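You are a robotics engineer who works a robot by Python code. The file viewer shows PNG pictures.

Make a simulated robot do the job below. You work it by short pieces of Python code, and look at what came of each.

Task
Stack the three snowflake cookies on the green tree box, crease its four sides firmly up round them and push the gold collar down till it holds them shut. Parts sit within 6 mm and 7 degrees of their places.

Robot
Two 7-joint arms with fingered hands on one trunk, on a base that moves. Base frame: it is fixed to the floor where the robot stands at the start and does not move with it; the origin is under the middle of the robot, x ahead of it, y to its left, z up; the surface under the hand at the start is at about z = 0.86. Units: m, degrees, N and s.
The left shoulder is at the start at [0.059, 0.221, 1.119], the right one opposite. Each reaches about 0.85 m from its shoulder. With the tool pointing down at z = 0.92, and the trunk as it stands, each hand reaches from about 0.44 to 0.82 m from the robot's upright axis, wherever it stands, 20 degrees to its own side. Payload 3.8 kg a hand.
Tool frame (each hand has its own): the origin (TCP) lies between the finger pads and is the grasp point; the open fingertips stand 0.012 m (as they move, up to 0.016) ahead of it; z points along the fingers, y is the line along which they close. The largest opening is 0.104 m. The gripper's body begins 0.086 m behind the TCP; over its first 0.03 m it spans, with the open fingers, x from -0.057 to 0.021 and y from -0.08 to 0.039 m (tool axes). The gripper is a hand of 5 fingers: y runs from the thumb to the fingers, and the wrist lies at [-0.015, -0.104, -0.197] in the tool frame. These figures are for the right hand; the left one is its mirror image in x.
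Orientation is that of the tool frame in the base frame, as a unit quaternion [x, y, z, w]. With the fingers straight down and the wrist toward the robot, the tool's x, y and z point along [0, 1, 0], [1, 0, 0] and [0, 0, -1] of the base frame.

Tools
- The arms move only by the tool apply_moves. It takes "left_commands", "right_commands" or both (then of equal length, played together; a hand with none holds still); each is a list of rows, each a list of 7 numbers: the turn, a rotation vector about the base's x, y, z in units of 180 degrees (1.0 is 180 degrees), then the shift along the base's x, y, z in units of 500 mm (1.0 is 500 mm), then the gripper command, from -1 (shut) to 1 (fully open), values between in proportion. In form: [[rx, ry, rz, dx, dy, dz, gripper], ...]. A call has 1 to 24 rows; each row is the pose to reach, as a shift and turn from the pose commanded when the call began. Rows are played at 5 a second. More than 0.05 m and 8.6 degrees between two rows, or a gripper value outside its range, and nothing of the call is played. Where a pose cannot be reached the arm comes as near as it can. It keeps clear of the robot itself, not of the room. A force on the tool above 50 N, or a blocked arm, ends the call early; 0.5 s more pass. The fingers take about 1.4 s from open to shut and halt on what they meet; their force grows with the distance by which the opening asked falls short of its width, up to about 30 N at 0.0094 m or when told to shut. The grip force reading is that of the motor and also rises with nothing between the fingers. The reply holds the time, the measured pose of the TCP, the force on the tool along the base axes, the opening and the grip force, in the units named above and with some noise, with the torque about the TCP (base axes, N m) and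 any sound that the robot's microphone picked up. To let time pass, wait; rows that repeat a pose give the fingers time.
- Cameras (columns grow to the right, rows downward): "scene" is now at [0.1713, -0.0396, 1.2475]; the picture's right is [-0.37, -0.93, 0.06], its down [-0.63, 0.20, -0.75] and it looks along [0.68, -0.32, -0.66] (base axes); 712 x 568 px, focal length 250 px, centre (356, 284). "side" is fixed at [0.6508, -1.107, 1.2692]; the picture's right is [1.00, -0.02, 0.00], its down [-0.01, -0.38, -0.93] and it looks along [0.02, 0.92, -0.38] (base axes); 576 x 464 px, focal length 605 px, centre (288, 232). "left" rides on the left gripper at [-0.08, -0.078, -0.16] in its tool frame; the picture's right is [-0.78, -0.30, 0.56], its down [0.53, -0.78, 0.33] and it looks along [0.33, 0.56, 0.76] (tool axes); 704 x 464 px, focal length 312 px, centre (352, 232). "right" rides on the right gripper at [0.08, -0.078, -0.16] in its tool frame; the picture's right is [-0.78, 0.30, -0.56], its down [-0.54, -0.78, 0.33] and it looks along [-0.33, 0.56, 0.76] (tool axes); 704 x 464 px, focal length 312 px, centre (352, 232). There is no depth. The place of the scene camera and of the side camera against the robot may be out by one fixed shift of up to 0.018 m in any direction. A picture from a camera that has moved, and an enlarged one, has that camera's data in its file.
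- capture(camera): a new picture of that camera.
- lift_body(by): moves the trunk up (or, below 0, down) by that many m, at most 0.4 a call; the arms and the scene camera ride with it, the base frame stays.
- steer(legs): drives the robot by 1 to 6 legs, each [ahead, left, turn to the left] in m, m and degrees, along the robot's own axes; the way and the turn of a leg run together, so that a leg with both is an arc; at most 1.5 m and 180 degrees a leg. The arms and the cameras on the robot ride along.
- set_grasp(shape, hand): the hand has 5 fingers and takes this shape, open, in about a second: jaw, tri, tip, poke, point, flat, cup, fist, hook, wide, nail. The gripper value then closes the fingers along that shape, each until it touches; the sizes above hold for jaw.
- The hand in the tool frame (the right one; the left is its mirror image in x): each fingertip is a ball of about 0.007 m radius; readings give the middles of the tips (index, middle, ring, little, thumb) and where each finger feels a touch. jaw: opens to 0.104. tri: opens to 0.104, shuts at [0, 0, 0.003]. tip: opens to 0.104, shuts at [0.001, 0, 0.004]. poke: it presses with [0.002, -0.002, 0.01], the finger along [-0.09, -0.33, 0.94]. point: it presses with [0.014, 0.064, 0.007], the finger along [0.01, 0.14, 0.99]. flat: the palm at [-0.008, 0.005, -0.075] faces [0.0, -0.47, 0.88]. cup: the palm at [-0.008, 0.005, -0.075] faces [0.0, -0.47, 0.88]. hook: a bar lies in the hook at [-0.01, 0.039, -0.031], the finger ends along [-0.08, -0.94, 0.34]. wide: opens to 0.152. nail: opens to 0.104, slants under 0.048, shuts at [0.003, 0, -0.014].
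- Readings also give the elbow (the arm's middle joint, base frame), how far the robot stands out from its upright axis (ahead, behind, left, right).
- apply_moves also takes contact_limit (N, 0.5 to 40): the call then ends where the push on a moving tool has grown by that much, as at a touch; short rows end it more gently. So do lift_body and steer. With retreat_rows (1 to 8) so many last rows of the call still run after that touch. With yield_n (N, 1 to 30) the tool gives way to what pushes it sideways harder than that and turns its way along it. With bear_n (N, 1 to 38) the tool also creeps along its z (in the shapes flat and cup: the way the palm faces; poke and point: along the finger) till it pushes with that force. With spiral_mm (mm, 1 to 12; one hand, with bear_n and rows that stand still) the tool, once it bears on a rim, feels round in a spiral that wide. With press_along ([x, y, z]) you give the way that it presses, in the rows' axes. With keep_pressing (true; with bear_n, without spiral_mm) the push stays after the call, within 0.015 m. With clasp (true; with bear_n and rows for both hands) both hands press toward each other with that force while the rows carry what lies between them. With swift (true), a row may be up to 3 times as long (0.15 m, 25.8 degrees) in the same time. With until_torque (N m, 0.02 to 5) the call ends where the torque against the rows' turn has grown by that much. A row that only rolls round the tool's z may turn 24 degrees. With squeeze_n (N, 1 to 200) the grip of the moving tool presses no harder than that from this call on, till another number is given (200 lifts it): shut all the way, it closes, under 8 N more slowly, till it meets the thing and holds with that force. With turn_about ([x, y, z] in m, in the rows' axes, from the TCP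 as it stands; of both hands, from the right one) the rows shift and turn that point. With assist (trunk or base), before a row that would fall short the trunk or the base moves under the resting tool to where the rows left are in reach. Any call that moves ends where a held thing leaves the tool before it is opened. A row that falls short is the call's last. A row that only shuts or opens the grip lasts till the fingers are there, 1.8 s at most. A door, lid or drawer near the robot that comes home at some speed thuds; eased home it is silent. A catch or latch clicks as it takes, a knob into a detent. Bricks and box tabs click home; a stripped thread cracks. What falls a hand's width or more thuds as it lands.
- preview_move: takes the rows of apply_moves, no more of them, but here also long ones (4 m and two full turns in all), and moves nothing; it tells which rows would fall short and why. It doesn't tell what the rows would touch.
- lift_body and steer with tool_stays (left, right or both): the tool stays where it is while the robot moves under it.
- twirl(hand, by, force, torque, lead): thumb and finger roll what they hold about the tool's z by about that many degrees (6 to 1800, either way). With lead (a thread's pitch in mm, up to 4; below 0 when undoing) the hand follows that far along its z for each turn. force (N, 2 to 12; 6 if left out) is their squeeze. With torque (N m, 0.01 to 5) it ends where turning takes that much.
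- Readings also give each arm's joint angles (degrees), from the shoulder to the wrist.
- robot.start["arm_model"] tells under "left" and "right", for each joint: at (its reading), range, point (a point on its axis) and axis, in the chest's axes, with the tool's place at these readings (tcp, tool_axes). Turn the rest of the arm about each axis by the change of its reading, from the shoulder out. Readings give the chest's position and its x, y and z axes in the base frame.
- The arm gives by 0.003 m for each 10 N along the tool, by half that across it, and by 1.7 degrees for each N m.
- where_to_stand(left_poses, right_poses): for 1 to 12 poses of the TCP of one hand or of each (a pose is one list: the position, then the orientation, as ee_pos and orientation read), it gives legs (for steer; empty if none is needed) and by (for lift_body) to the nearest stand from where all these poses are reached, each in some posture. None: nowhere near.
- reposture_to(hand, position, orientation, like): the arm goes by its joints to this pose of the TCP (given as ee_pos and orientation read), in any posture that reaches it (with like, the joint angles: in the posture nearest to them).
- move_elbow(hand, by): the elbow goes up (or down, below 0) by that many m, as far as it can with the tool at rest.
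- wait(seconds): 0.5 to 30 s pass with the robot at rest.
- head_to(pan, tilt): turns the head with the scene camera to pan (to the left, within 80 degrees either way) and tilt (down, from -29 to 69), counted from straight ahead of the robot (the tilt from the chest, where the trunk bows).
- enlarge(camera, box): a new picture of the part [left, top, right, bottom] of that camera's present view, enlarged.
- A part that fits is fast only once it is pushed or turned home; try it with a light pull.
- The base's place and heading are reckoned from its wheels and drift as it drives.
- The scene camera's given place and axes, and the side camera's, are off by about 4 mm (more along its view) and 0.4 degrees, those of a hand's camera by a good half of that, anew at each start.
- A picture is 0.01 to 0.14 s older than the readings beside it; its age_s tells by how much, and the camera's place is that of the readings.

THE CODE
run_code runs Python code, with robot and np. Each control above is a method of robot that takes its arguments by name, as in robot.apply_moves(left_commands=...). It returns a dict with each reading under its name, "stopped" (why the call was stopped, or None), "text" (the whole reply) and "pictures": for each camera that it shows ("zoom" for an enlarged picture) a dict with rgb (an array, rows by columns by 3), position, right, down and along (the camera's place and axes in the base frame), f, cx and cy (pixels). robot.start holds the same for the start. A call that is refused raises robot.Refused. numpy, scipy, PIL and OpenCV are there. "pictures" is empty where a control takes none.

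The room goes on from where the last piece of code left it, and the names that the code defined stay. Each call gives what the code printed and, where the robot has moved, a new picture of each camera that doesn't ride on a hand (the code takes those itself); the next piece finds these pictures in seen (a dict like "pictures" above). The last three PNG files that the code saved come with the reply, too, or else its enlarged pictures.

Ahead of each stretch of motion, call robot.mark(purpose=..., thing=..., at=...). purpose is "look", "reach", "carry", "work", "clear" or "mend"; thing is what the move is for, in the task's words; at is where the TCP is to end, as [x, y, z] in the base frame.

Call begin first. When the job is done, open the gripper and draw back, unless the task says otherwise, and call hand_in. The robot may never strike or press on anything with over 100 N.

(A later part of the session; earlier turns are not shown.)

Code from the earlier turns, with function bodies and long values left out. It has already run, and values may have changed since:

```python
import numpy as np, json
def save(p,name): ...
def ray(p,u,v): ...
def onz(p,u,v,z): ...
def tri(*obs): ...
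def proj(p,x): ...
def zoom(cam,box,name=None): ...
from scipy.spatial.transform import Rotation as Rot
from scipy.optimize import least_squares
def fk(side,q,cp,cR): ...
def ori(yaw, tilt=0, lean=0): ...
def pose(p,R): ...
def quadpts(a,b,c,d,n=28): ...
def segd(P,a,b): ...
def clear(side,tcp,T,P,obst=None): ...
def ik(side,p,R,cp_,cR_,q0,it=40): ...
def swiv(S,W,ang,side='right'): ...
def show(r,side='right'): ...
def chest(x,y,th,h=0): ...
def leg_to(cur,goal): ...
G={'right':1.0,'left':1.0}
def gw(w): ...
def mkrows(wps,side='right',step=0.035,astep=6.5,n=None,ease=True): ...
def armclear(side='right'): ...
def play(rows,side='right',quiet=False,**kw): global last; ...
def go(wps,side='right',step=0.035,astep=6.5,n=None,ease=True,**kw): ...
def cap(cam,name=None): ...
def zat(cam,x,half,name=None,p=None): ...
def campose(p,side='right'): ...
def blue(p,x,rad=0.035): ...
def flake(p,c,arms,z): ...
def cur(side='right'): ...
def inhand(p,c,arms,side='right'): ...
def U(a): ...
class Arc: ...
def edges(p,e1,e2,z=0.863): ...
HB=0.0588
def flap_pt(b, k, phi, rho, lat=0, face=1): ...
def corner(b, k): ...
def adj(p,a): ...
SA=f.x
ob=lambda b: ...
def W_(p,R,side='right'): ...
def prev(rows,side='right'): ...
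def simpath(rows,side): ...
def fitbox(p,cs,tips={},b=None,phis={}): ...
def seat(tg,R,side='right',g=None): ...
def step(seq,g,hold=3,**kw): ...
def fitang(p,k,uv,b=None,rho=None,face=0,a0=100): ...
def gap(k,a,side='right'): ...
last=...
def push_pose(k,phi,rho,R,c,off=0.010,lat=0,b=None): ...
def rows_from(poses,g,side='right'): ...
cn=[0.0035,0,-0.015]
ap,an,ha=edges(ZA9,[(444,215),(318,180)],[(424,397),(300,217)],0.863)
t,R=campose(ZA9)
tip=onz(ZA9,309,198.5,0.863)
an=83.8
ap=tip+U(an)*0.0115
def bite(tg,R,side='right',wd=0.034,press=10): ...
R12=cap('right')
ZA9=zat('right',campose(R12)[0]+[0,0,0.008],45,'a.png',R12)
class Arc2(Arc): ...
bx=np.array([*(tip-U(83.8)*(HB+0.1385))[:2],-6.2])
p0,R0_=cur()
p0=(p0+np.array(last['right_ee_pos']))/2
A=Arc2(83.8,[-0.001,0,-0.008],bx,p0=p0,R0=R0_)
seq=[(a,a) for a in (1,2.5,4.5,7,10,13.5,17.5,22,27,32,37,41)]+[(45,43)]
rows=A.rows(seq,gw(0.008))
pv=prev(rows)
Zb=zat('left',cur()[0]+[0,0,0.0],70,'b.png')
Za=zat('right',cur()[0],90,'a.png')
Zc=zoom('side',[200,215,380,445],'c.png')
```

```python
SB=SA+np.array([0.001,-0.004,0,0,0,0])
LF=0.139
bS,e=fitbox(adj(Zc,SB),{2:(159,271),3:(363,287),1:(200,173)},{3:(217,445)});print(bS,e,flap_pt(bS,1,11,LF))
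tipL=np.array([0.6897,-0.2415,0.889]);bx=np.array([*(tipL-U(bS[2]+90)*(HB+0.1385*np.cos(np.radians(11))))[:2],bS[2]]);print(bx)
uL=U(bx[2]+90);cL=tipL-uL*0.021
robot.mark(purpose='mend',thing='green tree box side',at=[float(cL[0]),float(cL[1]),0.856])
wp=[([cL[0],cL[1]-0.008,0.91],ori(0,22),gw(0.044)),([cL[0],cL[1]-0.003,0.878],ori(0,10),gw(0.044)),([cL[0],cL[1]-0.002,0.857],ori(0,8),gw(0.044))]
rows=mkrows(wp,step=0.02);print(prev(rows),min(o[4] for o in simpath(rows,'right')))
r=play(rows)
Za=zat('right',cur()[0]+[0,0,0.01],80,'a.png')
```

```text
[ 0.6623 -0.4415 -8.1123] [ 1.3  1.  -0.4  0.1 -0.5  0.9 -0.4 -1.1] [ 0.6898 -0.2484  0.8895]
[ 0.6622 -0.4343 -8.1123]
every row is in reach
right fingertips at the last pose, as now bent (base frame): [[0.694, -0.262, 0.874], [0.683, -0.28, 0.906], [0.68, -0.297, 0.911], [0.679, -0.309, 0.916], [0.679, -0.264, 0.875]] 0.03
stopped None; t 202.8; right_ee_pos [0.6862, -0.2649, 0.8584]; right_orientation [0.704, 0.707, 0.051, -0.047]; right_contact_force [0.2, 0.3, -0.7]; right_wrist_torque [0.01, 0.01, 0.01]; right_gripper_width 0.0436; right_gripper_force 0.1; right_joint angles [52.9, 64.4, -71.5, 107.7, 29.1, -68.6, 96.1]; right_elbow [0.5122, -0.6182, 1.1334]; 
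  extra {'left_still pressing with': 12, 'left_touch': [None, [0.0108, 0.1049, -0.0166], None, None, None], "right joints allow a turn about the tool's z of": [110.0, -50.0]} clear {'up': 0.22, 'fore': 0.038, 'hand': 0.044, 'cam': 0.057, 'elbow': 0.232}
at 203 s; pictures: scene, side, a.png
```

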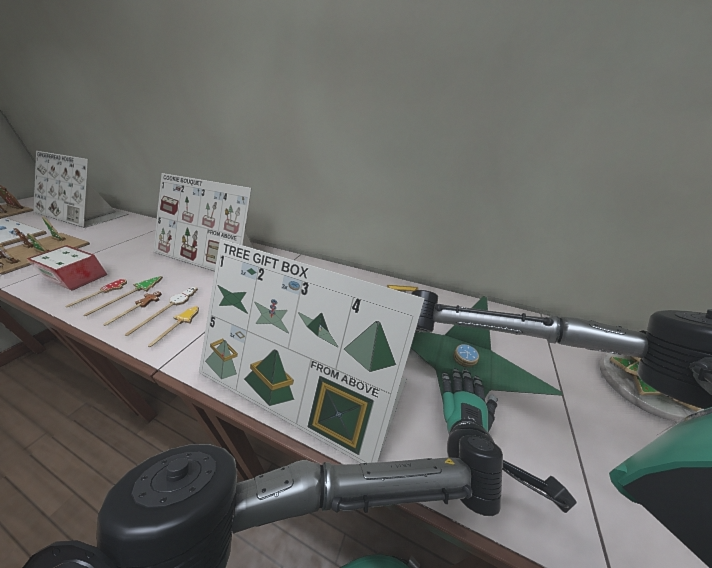

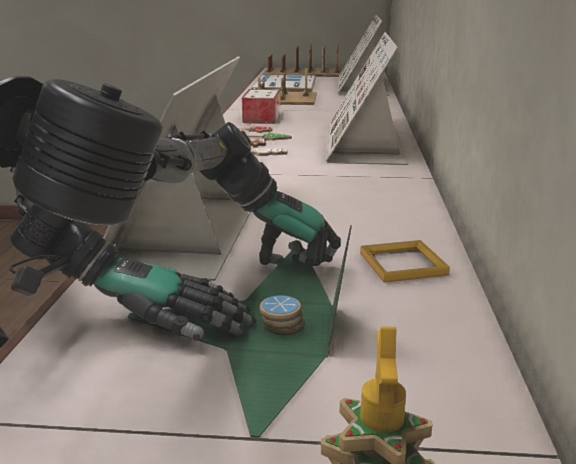

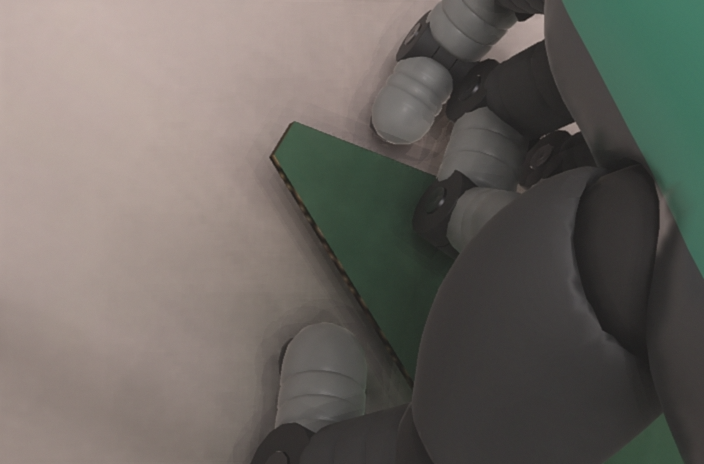

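```python
r=play([[0,0,0,0,0,-0.001/.5,-1.0]],squeeze_n=6,quiet=True);print(r['stopped'],r['right_fingertips'],r.get('right_touch'))
def Rfold(k,psi,R0,b=None):
    b=bx if b is None else b
    return Rot.from_rotvec(np.cross(U(b[2]+90*k),[0,0,1.])*np.radians(psi)).as_matrix()@R0
seq=[(14,0.118,10),(19,0.119,14),(26,0.121,19),(34,0.122,25),(43,0.123,30),(53,0.124,33),(63,0.124,35),(73,0.124,36),(82,0.124,36),(89,0.124,36),(93,0.124,36)]
rows=rows_from([push_pose(1,a,ro,Rfold(1,ps,ori(0)),cn) for a,ro,ps in seq],-1.0);pv=prev(rows);print(pv,min(o[4] for o in simpath(rows,'right')))
robot.mark(purpose='work',thing='green tree box side',at=list(map(float,push_pose(1,136,0.124,Rfold(1,36,ori(0)),cn)[0])))
if 'every row' in pv: r=play(rows)
Zb=zat('left',cur()[0]+[0,0,-0.02],80,'b.png');Za=zat('right',cur()[0],90,'a.png')
```

```text
None [[0.0021, 0.02, -0.0141], [-0.0089, -0.0029, -0.0472], [-0.0253, -0.0085, -0.0562], [-0.0365, -0.0096, -0.0616], [0.0021, -0.0237, -0.016]] None
every row is in reach
right fingertips at the last pose, as now bent (base frame): [[0.682, -0.371, 0.983], [0.666, -0.401, 1.002], [0.661, -0.419, 1.0], [0.66, -0.431, 0.998], [0.649, -0.373, 0.981]] 0.033
stopped None; t 207.0; right_ee_pos [0.672, -0.3648, 0.9688]; right_orientation [0.671, 0.672, 0.249, -0.187]; right_contact_force [-0.4, 0.4, 0.2]; right_wrist_torque [-0.05, 0.03, -0.03]; right_gripper_width 0.0001; right_gripper_force 6.7; right_joint angles [48.5, 105.6, -73.6, 129.8, 15.5, -28.8, 129.8]; right_elbow [0.415, -0.7442, 1.2702]; 
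  extra {'left_still pressing with': 12, 'left_touch': [None, [0.0117, 0.1053, -0.0144], None, None, None], "right joints allow a turn about the tool's z of": [110.0, -30.0]} clear {'up': 0.273, 'fore': 0.131, 'hand': 0.127, 'cam': 0.066, 'elbow': 0.389}
at 207 s; pictures: scene, side, b.png, a.png
```

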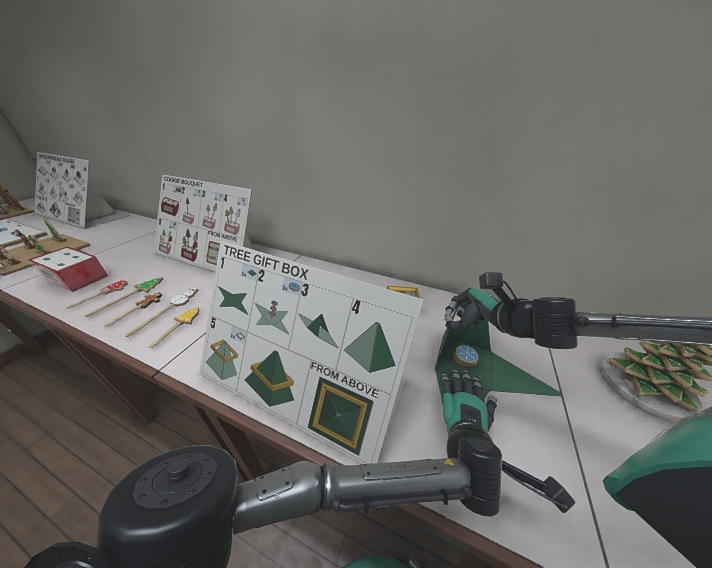

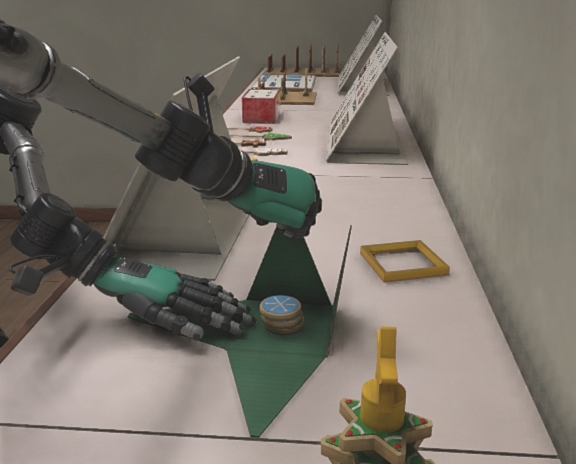

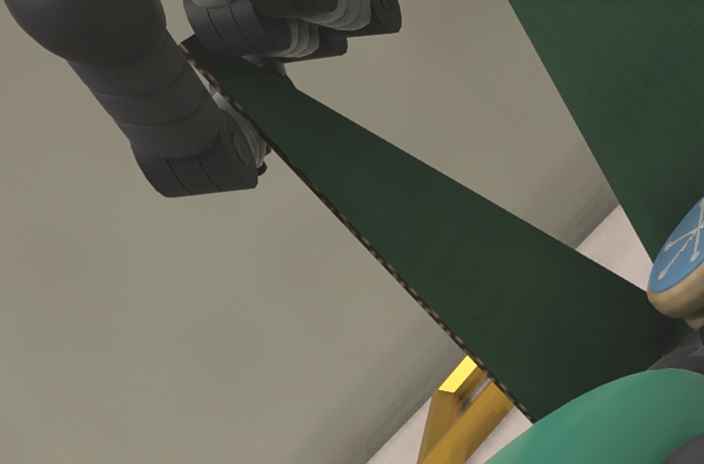

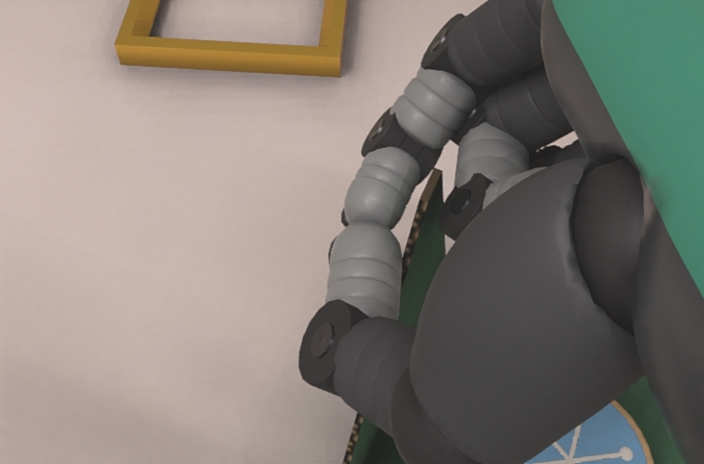

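```python
seq=[(98,0.1245,37),(105,0.125,39),(112,0.125,41),(119,0.125,43),(125,0.125,44),(129,0.125,45),(131,0.125,45)]
rows=rows_from([push_pose(1,a,ro,Rfold(1,ps,ori(0)),cn) for a,ro,ps in seq],-1.0);pv=prev(rows);print(pv)
if 'every row' in pv: r=play(rows)
Zb=zat('left',np.array([bx[0],bx[1],0.915]),75,'b.png');Za=zat('right',cur()[0],90,'a.png');Zc=zoom('side',[200,215,380,445],'c.png')
```

```text
every row is in reach
right fingertips at the last pose, as now bent (base frame): [[0.66, -0.452, 0.965], [0.655, -0.491, 0.983], [0.652, -0.507, 0.977], [0.651, -0.519, 0.972], [0.648, -0.453, 0.962]]
stopped None; t 208.9; right_ee_pos [0.6627, -0.4461, 0.9493]; right_orientation [0.653, 0.654, 0.307, -0.228]; right_contact_force [0.1, 0.5, -0.7]; right_wrist_torque [0.03, 0.01, 0.0]; right_gripper_width 0.0001; right_gripper_force 5.8; right_joint angles [81.8, 118.8, -113.1, 125.7, -13.3, -9.4, 146.7]; right_elbow [0.3334, -0.7804, 1.2393]; 
  extra {'left_still pressing with': 12, 'left_touch': [None, [0.0118, 0.1039, -0.0155], None, None, None], "right joints allow a turn about the tool's z of": [150.0, -110.0]} clear {'up': 0.273, 'fore': 0.235, 'hand': 0.206, 'cam': 0.161, 'elbow': 0.442}
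at 209 s; pictures: scene, side, b.png, a.png, c.png
```

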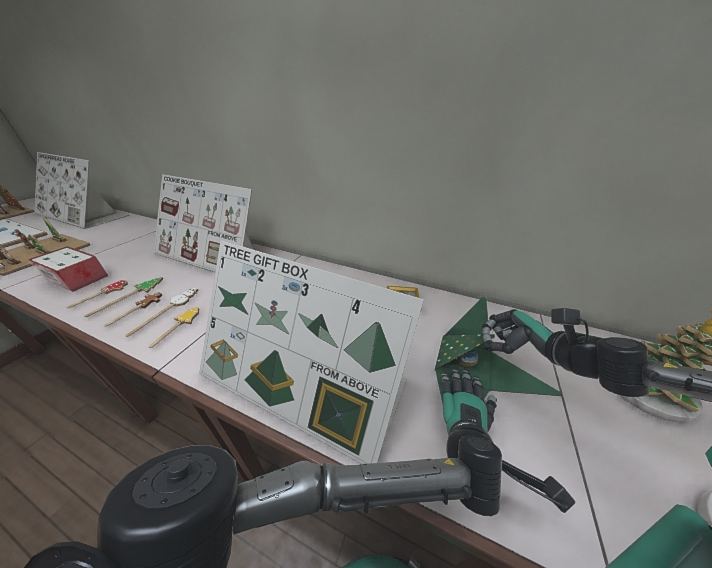

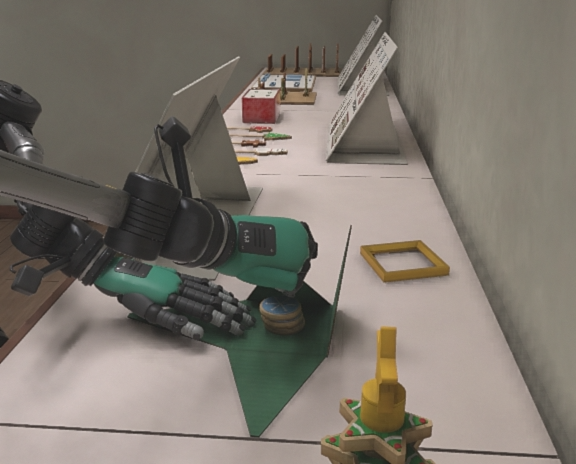

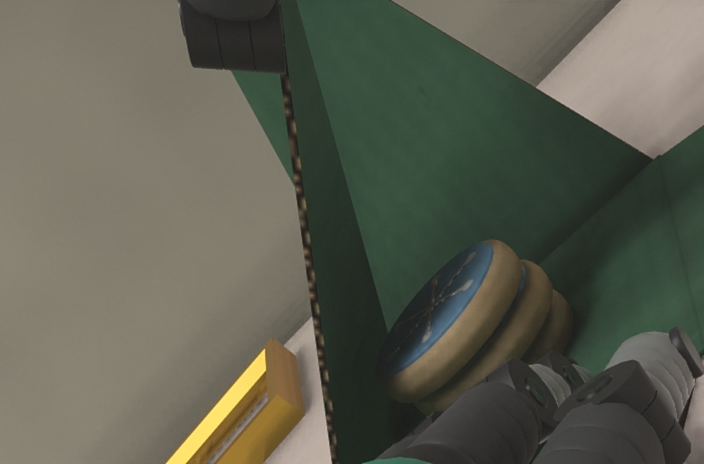

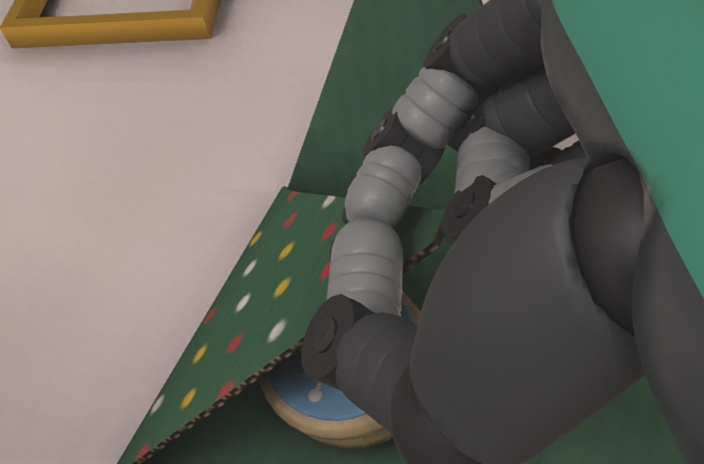

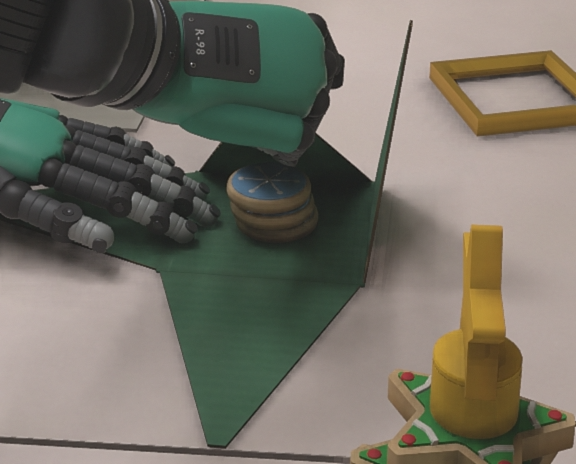

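```python
def edge_fit(p,k,sg,pts_,a0,b=None):
    b=bx if b is None else b
    def res(a):
        P=[proj(p,flap_pt(b,k,a[0],ro,sg*(0.0578-0.385*ro),0)) for ro in (0.02,0.13)];d=P[1]-P[0];d/=np.linalg.norm(d)
        return [d[0]*(q[1]-P[0][1])-d[1]*(q[0]-P[0][0]) for q in pts_]
    f=least_squares(res,[a0]);return f.x[0].round(1),f.fun.round(1)
print(edge_fit(Zb,1,1,[(286,75),(334,455)],130),edge_fit(Za,1,1,[(440,243),(135,462)],130))
print('FL',onz(Za,287,188,0.863),corner(bx,0),'FR by left',onz(Zb,660,156,0.863),corner(bx,3))
Zq=adj(Zc,SB);print('top cookie',onz(Zq,268,180,0.8935)-[bS[0],bS[1],0])
print(onz(Zb,434,303,0.8935)-onz(Zb,660,156,0.863)+corner(bx,3)-[bx[0],bx[1],0])
```

```text
(np.float64(133.8), array([-1.7,  5.6])) (np.float64(132.2), array([ 0.1, -0.9]))
FL [ 0.7284 -0.3862  0.863 ] [ 0.7287 -0.3844  0.863 ] FR by left [ 0.7022 -0.5034  0.863 ] [ 0.7121 -0.5008  0.863 ]
top cookie [-0.0039  0.0034  0.8935]
[-0.0065 -0.0023  0.8935]
at 209 s; pictures: none, as the robot has not moved
```

```python
r=play(rows_from([push_pose(1,a,0.125,Rfold(1,45,ori(0)),cn) for a in (132.3,133.5,134.6)],-1.0),contact_limit=1.5)
Zb=zat('left',np.array([bx[0],bx[1],0.905]),50,'b.png')
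last=robot.wait(seconds=11);print(last['right_mean force'])
seq=[(130,0.125,45),(123,0.125,44),(114,0.125,42),(105,0.125,39),(96,0.125,36),(88,0.125,33),(81,0.126,30),(76,0.129,27),(74,0.140,24),(76,0.158,20)]
rows=rows_from([push_pose(1,a,ro,Rfold(1,ps,ori(0)),cn) for a,ro,ps in seq],-1.0);pv=prev(rows);print(pv,min(o[4] for o in simpath(rows,'right')))
robot.mark(purpose='clear',thing='green tree box side',at=list(map(float,push_pose(1,76,0.158,Rfold(1,20,ori(0)),cn)[0])))
if 'every row' in pv and min(o[4] for o in simpath(rows,'right'))>0.02: r=play(rows)
Za=cap('right','a.png');Zc=cap('left','c.png')
```

```text
stopped None; t 210.0; right_ee_pos [0.6606, -0.4477, 0.9458]; right_orientation [0.652, 0.653, 0.309, -0.231]; right_contact_force [-0.8, -0.6, 0.2]; right_wrist_torque [0.01, 0.01, -0.04]; right_gripper_width 0.0001; right_gripper_force 6.1; right_joint angles [84.2, 119.6, -115.7, 125.5, -14.6, -8.6, 146.8]; right_elbow [0.3322, -0.7811, 1.2361]; 
  extra {'left_still pressing with': 12, 'left_touch': [None, [0.0112, 0.1046, -0.0153], None, None, None], "right joints allow a turn about the tool's z of": [150.0, -110.0]} clear {'up': 0.272, 'fore': 0.238, 'hand': 0.205, 'cam': 0.164, 'elbow': 0.444}
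[-0.23, 0.16, 0.17]
every row is in reach
right fingertips at the last pose, as now bent (base frame): [[0.677, -0.327, 1.014], [0.672, -0.354, 1.049], [0.67, -0.371, 1.05], [0.669, -0.384, 1.051], [0.665, -0.328, 1.013]] 0.038
stopped None; t 223.3; right_ee_pos [0.678, -0.3235, 0.9982]; right_orientation [0.695, 0.697, 0.14, -0.105]; right_contact_force [-0.4, 0.8, 0.1]; right_wrist_torque [0.02, -0.01, -0.03]; right_gripper_width 0.0001; right_gripper_force 6.2; right_joint angles [54.4, 91.5, -61.4, 128.2, 43.3, -58.5, 97.9]; right_elbow [0.4608, -0.7121, 1.2307]; 
  extra {'left_still pressing with': 12, 'left_touch': [None, [0.0116, 0.105, -0.0156], None, None, None], "right joints allow a turn about the tool's z of": [100.0, -40.0]} clear {'up': 0.27, 'fore': 0.057, 'hand': 0.055, 'cam': 0.043, 'elbow': 0.34}
at 223 s; pictures: scene, side, b.png, a.png, c.png
```

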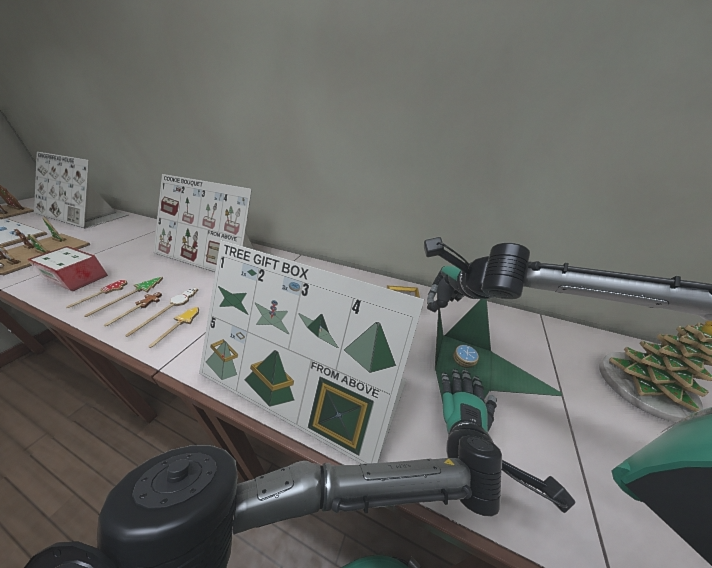

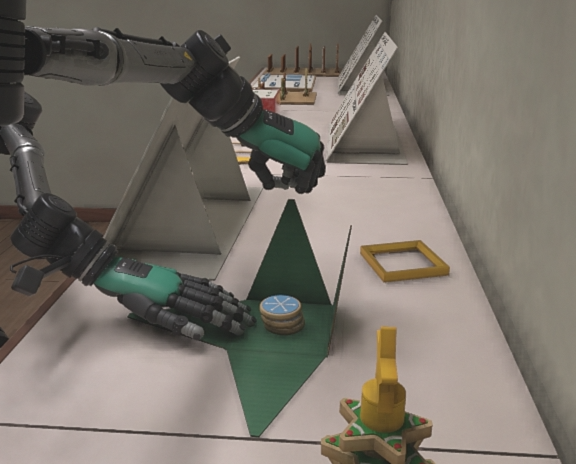

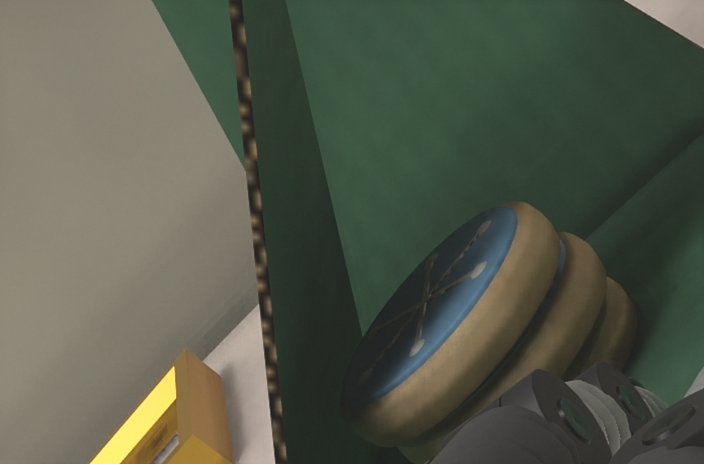

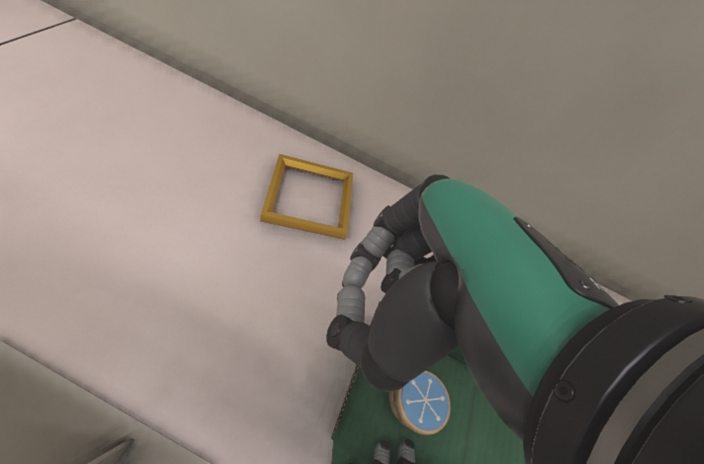

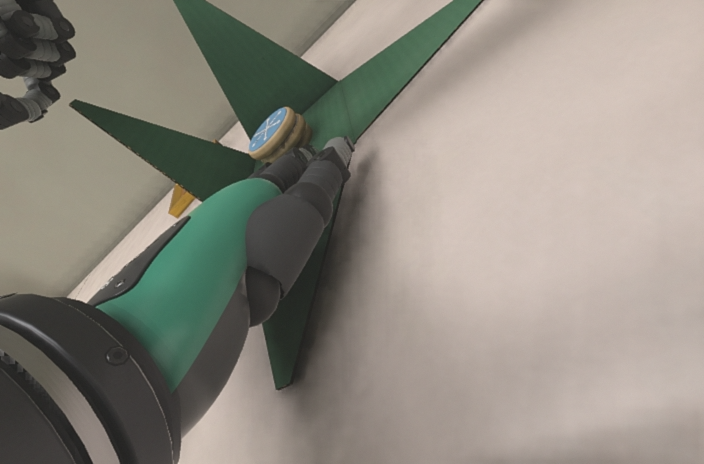

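```python
import inspect
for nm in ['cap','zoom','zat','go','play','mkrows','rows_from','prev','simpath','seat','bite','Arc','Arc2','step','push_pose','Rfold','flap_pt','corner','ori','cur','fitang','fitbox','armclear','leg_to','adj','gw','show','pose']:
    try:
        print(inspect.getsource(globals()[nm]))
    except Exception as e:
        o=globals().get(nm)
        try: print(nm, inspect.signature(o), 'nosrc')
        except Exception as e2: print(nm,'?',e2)
ps=cap('scene','scene.png'); pd=cap('side','side.png'); pr=cap('right','right.png')
```

```text
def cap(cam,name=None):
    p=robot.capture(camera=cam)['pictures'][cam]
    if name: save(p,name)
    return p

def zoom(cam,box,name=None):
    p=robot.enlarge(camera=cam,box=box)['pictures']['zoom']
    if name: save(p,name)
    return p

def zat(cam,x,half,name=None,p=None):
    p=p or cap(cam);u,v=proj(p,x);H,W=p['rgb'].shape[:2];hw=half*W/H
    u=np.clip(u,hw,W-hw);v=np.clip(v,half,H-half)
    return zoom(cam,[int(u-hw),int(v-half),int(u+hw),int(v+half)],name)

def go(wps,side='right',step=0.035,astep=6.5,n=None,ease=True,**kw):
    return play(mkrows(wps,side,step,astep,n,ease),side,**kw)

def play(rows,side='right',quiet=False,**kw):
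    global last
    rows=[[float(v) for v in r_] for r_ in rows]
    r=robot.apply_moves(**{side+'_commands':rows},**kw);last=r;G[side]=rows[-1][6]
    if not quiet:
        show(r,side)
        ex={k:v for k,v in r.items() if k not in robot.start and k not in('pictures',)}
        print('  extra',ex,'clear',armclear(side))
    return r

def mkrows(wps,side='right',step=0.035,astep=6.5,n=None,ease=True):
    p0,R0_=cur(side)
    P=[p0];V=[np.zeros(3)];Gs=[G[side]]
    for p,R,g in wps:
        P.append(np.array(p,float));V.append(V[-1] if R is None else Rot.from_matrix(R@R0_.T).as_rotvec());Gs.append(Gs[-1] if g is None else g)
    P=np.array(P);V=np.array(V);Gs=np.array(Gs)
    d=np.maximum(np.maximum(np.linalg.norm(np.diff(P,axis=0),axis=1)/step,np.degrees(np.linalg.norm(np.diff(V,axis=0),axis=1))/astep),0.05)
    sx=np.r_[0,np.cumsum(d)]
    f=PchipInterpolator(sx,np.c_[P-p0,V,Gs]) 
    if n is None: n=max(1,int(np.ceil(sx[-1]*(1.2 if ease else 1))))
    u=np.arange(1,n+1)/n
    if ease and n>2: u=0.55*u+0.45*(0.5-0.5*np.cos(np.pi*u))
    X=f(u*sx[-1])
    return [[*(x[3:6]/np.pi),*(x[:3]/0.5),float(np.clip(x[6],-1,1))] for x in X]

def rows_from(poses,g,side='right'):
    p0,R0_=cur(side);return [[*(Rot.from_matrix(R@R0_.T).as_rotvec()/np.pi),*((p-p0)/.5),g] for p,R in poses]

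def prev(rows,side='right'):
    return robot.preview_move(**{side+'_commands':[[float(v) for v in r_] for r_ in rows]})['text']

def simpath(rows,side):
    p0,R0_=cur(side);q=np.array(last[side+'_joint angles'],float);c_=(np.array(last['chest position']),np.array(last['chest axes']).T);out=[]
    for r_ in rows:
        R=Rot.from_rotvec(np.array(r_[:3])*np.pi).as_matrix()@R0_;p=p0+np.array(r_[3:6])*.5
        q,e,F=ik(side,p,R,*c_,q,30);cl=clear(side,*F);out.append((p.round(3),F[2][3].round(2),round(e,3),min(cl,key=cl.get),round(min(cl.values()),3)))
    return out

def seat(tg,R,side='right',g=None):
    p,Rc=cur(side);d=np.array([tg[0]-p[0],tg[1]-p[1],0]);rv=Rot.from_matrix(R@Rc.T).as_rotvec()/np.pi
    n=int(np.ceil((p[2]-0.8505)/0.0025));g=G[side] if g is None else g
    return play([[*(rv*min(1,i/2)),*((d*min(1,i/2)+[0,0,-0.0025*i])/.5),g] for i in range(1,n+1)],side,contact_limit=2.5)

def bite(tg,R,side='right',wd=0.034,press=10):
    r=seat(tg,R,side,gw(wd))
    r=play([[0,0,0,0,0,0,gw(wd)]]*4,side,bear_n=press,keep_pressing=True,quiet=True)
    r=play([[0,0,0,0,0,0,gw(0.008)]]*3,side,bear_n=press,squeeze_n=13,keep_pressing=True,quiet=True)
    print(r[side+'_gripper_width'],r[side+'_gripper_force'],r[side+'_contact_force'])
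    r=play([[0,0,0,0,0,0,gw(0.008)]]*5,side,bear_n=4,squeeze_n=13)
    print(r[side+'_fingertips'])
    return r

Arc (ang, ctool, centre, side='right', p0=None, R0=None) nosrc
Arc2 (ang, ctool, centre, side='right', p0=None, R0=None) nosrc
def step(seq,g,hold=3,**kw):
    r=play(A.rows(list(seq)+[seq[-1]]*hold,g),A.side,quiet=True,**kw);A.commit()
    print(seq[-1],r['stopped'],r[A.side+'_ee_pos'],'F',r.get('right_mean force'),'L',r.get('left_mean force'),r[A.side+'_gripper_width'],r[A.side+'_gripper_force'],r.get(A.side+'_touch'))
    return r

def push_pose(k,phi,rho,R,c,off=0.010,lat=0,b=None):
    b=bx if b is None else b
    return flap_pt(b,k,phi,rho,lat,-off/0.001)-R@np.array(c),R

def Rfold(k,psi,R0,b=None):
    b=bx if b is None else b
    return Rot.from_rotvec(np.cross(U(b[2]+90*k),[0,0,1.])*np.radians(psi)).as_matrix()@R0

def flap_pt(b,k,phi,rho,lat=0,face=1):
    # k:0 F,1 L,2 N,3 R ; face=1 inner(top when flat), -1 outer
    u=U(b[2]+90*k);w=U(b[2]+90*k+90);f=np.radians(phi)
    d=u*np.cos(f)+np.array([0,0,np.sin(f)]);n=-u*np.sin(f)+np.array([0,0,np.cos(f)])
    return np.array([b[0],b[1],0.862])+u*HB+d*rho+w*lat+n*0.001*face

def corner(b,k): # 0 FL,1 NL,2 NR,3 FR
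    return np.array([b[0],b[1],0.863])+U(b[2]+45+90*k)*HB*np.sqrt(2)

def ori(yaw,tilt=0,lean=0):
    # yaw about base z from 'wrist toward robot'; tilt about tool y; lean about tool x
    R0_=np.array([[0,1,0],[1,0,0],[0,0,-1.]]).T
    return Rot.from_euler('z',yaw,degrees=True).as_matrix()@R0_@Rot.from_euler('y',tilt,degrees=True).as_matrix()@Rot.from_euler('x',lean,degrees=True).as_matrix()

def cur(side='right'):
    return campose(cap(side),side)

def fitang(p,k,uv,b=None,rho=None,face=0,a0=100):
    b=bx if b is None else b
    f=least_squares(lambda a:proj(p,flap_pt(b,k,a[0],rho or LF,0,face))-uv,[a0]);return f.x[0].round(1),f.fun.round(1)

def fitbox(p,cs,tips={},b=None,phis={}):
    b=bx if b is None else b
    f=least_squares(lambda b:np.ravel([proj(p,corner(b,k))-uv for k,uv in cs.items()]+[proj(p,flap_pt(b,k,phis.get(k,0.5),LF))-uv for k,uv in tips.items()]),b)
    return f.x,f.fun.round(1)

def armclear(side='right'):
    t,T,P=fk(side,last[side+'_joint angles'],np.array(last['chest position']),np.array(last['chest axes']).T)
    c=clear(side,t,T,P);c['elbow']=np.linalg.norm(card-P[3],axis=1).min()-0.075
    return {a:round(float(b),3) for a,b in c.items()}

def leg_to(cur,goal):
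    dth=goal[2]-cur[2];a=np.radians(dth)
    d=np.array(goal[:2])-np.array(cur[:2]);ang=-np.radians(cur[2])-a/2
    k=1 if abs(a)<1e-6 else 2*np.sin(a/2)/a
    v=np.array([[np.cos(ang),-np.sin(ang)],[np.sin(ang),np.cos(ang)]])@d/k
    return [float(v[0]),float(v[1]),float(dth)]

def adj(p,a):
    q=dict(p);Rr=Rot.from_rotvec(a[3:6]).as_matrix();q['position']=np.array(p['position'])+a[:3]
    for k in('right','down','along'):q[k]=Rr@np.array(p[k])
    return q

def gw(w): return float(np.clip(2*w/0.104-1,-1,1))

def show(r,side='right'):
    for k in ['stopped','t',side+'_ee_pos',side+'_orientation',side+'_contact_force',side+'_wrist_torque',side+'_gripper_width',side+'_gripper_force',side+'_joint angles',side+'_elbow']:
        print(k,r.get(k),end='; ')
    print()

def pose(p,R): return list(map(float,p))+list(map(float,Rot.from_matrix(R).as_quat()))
at 223 s; pictures: scene.png, side.png, right.png
```

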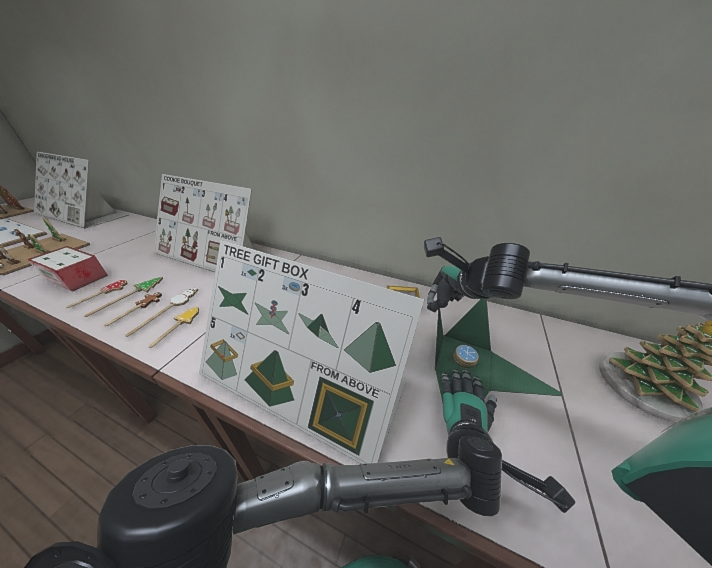

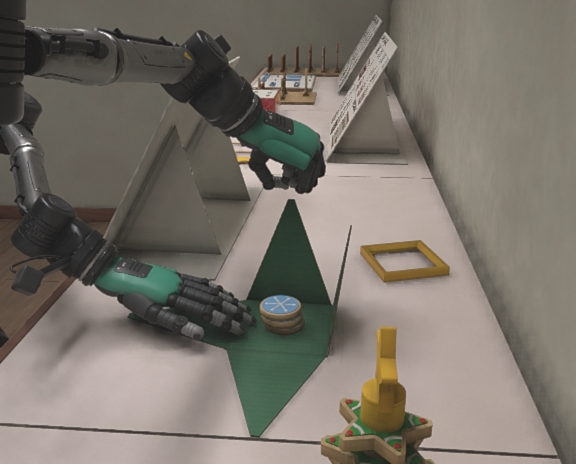

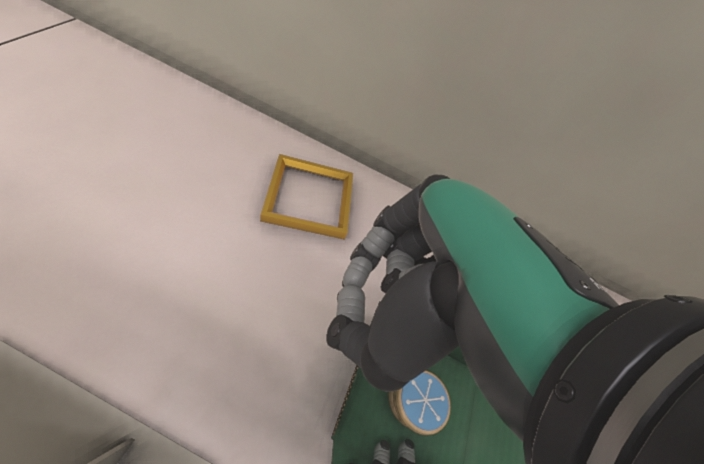

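```python
z1=zoom('scene',[195,240,425,424],'z1.png')
z2=zoom('side',[190,290,370,445],'z2.png')
z3=zoom('scene',[420,285,580,413],'z3.png')
print(G, bx)
for nm in ['A']:
    print(type(A), A.__dict__.keys())
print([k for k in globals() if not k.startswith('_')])
```

```text
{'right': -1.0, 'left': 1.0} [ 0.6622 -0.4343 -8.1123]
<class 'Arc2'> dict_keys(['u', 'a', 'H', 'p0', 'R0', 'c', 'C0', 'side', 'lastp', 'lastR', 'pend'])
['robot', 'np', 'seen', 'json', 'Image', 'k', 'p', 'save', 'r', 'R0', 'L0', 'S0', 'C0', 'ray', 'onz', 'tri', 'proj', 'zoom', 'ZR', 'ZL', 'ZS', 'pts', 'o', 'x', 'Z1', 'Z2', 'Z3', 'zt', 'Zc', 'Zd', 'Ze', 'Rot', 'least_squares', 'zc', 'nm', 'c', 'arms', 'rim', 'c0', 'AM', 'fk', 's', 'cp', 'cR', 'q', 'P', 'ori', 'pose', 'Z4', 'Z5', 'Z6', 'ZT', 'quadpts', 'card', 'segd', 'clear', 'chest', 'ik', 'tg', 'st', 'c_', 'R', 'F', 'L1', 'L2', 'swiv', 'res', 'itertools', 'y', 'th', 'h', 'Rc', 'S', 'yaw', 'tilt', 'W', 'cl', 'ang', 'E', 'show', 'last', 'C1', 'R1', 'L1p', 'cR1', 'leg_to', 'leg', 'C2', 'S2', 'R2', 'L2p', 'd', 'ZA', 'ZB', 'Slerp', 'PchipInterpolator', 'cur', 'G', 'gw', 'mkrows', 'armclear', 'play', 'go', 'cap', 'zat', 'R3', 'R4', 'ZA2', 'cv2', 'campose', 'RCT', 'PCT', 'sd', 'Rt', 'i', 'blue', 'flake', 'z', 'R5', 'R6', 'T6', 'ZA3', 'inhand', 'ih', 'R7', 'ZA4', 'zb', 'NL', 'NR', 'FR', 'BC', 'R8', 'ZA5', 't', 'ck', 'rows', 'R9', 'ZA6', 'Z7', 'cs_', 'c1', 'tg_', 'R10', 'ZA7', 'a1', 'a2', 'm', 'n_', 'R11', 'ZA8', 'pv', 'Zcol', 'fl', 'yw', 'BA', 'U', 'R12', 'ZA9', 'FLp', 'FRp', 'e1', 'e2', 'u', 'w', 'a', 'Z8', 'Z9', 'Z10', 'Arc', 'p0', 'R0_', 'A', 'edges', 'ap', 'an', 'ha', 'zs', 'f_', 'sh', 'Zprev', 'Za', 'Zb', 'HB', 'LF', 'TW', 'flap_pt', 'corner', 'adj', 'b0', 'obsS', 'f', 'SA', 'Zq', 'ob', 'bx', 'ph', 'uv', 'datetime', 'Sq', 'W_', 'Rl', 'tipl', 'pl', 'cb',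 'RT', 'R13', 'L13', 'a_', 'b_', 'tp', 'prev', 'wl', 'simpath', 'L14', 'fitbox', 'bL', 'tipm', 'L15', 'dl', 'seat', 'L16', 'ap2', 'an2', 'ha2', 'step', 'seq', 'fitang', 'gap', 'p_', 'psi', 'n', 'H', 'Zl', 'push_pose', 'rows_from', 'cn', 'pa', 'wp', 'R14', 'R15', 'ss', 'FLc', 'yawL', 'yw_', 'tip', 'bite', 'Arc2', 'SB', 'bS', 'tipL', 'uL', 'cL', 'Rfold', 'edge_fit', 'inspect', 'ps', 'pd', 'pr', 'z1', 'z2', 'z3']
at 223 s; pictures: z1.png, z2.png, z3.png
```

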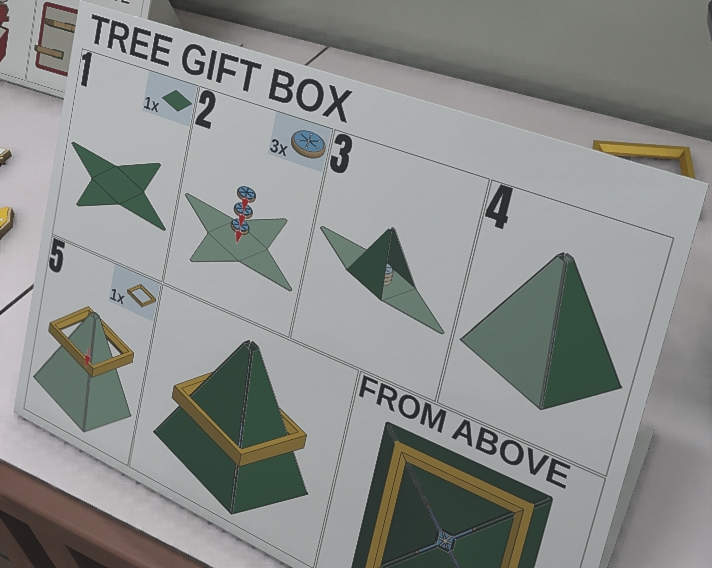

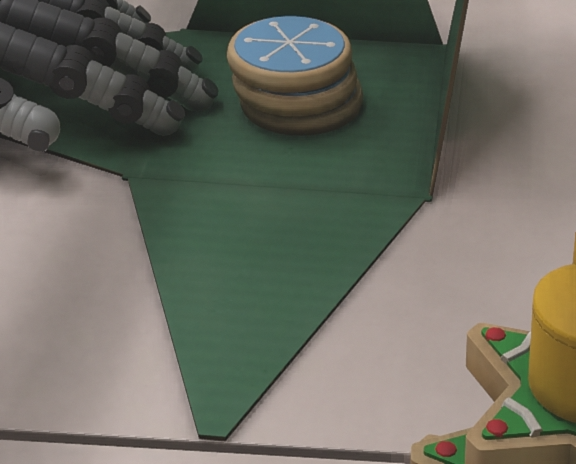

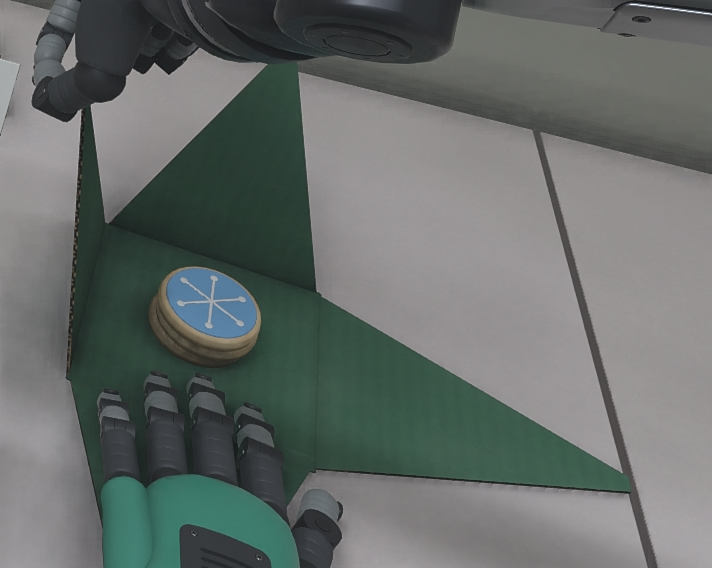

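```python
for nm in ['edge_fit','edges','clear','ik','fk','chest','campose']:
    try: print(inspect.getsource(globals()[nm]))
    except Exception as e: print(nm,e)
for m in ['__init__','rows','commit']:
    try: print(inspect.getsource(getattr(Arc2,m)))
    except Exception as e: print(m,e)
print([m for m in dir(Arc2) if not m.startswith('__')])
tR=flap_pt(bx,3,0,LF);print(tR, onz(adj(z2,SB),(213,437),0.863), onz(z3,(630,484),0.863))
print(last['right_joint angles'],last['left_joint angles'],last['left_fingertips'])
```

```text
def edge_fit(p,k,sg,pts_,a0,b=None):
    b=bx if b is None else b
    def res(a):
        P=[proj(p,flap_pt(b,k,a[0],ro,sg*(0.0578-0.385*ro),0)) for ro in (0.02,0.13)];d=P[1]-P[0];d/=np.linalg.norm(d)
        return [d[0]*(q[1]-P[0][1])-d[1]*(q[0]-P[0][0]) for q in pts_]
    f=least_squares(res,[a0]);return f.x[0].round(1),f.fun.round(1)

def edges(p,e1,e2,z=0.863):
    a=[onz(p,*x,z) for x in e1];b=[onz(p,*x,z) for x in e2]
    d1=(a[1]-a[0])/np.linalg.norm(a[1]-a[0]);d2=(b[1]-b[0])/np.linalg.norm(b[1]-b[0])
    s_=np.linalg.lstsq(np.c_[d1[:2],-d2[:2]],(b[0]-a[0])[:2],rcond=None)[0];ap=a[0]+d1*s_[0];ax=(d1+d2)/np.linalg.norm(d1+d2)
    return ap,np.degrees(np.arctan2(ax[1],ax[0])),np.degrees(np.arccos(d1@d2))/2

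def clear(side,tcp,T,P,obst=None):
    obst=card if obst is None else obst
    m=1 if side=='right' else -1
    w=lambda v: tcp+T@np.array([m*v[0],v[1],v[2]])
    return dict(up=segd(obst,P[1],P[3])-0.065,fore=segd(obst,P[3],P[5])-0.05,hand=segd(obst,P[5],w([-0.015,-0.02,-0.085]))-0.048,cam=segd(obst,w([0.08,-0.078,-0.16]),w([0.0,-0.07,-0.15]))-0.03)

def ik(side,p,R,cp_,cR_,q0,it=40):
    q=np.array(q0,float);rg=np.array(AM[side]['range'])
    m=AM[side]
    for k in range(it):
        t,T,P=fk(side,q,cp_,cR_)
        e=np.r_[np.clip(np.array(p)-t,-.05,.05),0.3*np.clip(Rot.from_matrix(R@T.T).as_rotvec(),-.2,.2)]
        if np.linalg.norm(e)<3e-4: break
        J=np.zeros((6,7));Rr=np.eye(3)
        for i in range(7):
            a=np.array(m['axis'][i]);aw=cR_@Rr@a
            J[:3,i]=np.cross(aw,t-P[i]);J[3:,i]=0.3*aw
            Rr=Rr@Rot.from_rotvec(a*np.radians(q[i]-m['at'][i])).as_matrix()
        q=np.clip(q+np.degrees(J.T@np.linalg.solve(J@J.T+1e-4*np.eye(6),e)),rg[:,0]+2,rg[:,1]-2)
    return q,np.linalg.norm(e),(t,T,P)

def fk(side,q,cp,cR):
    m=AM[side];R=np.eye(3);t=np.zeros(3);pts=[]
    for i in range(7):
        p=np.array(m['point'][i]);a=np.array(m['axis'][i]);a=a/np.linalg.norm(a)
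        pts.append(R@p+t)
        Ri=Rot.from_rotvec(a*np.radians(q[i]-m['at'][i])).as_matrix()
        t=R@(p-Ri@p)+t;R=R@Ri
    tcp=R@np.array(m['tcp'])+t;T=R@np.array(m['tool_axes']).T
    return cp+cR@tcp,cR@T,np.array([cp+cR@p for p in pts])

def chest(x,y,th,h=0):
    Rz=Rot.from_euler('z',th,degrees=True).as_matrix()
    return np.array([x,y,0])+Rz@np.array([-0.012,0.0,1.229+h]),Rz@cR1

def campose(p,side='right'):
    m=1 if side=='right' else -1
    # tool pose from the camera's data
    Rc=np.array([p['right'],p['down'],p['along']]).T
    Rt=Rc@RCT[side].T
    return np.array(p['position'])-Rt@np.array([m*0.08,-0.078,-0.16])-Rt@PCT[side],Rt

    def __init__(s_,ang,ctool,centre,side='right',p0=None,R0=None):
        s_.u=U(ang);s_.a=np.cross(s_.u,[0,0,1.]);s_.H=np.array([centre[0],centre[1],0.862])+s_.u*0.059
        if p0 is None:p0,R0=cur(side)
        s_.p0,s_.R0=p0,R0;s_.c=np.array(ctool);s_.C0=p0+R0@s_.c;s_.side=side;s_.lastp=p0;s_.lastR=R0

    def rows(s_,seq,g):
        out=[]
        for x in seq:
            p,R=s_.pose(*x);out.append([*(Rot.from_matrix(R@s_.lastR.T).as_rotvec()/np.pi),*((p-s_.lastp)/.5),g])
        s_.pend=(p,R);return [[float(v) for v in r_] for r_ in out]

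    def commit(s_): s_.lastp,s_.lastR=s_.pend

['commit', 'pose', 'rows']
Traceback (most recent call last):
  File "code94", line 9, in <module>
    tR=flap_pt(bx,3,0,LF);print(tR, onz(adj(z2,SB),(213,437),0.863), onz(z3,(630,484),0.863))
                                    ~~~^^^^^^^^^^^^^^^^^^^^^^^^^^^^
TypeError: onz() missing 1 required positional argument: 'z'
at 223 s; pictures: none, as the robot has not moved
```

```python
tR=flap_pt(bx,3,0,LF);print(tR, onz(adj(z2,SB),213,437,0.863), onz(z3,630,484,0.863))
print([onz(z3,*uv,0.863).round(4) for uv in [(108,224),(68,378),(314,470),(320,293)]],[corner(bx,k).round(4) for k in range(4)])
print(last['right_joint angles'],last['left_joint angles'],last['left_fingertips'])
RR=ori(-8)
wps=[((0.672,-0.36,1.035),Rfold(1,14,ori(-1)),-1),((0.655,-0.49,1.03),Rfold(1,5,ori(-5)),-0.7),((0.638,-0.595,0.97),RR,gw(0.034)),((0.6365,-0.614,0.91),RR,gw(0.034))]
rows=mkrows(wps,'right');print(len(rows),prev(rows));
for o in simpath(rows,'right'):print(o)
```

```text
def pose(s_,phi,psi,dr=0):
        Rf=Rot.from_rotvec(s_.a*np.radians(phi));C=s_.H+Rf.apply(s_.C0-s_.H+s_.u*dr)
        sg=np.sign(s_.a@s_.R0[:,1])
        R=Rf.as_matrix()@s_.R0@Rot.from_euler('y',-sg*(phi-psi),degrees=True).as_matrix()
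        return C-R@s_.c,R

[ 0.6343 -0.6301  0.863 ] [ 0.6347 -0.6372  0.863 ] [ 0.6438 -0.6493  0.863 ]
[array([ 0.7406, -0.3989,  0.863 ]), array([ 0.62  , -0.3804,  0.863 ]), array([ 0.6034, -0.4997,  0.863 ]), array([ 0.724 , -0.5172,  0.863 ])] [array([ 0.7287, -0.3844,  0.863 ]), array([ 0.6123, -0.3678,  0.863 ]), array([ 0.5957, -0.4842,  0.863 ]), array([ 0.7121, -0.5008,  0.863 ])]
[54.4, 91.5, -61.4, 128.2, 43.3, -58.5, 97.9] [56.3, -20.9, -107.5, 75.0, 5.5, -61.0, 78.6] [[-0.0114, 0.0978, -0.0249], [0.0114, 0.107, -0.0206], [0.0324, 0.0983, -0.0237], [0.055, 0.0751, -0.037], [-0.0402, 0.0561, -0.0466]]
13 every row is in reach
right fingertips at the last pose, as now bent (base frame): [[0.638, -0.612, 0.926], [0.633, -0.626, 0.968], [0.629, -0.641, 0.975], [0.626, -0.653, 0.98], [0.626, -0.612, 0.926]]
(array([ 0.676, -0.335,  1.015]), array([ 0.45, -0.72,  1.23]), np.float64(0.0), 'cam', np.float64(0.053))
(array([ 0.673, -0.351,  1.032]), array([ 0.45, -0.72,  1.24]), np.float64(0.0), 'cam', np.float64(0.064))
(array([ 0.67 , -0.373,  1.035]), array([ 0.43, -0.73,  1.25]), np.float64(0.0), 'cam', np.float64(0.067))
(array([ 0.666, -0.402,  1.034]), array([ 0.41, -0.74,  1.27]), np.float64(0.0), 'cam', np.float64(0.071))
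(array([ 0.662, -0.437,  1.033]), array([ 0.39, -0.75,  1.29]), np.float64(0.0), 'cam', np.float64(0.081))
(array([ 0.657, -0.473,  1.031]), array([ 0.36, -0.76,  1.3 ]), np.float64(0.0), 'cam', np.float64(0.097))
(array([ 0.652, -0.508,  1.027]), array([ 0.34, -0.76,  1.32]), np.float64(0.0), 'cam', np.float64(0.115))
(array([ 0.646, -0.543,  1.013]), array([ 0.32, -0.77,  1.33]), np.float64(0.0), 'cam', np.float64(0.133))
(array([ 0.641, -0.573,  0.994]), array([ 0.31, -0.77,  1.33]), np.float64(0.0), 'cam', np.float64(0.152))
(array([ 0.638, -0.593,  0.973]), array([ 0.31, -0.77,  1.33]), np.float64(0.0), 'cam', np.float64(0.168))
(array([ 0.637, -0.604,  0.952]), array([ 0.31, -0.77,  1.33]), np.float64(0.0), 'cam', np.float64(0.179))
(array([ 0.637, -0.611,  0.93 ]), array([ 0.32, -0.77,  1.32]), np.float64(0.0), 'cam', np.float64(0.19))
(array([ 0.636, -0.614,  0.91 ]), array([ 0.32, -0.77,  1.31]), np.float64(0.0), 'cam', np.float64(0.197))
at 223 s; pictures: scene, side
```

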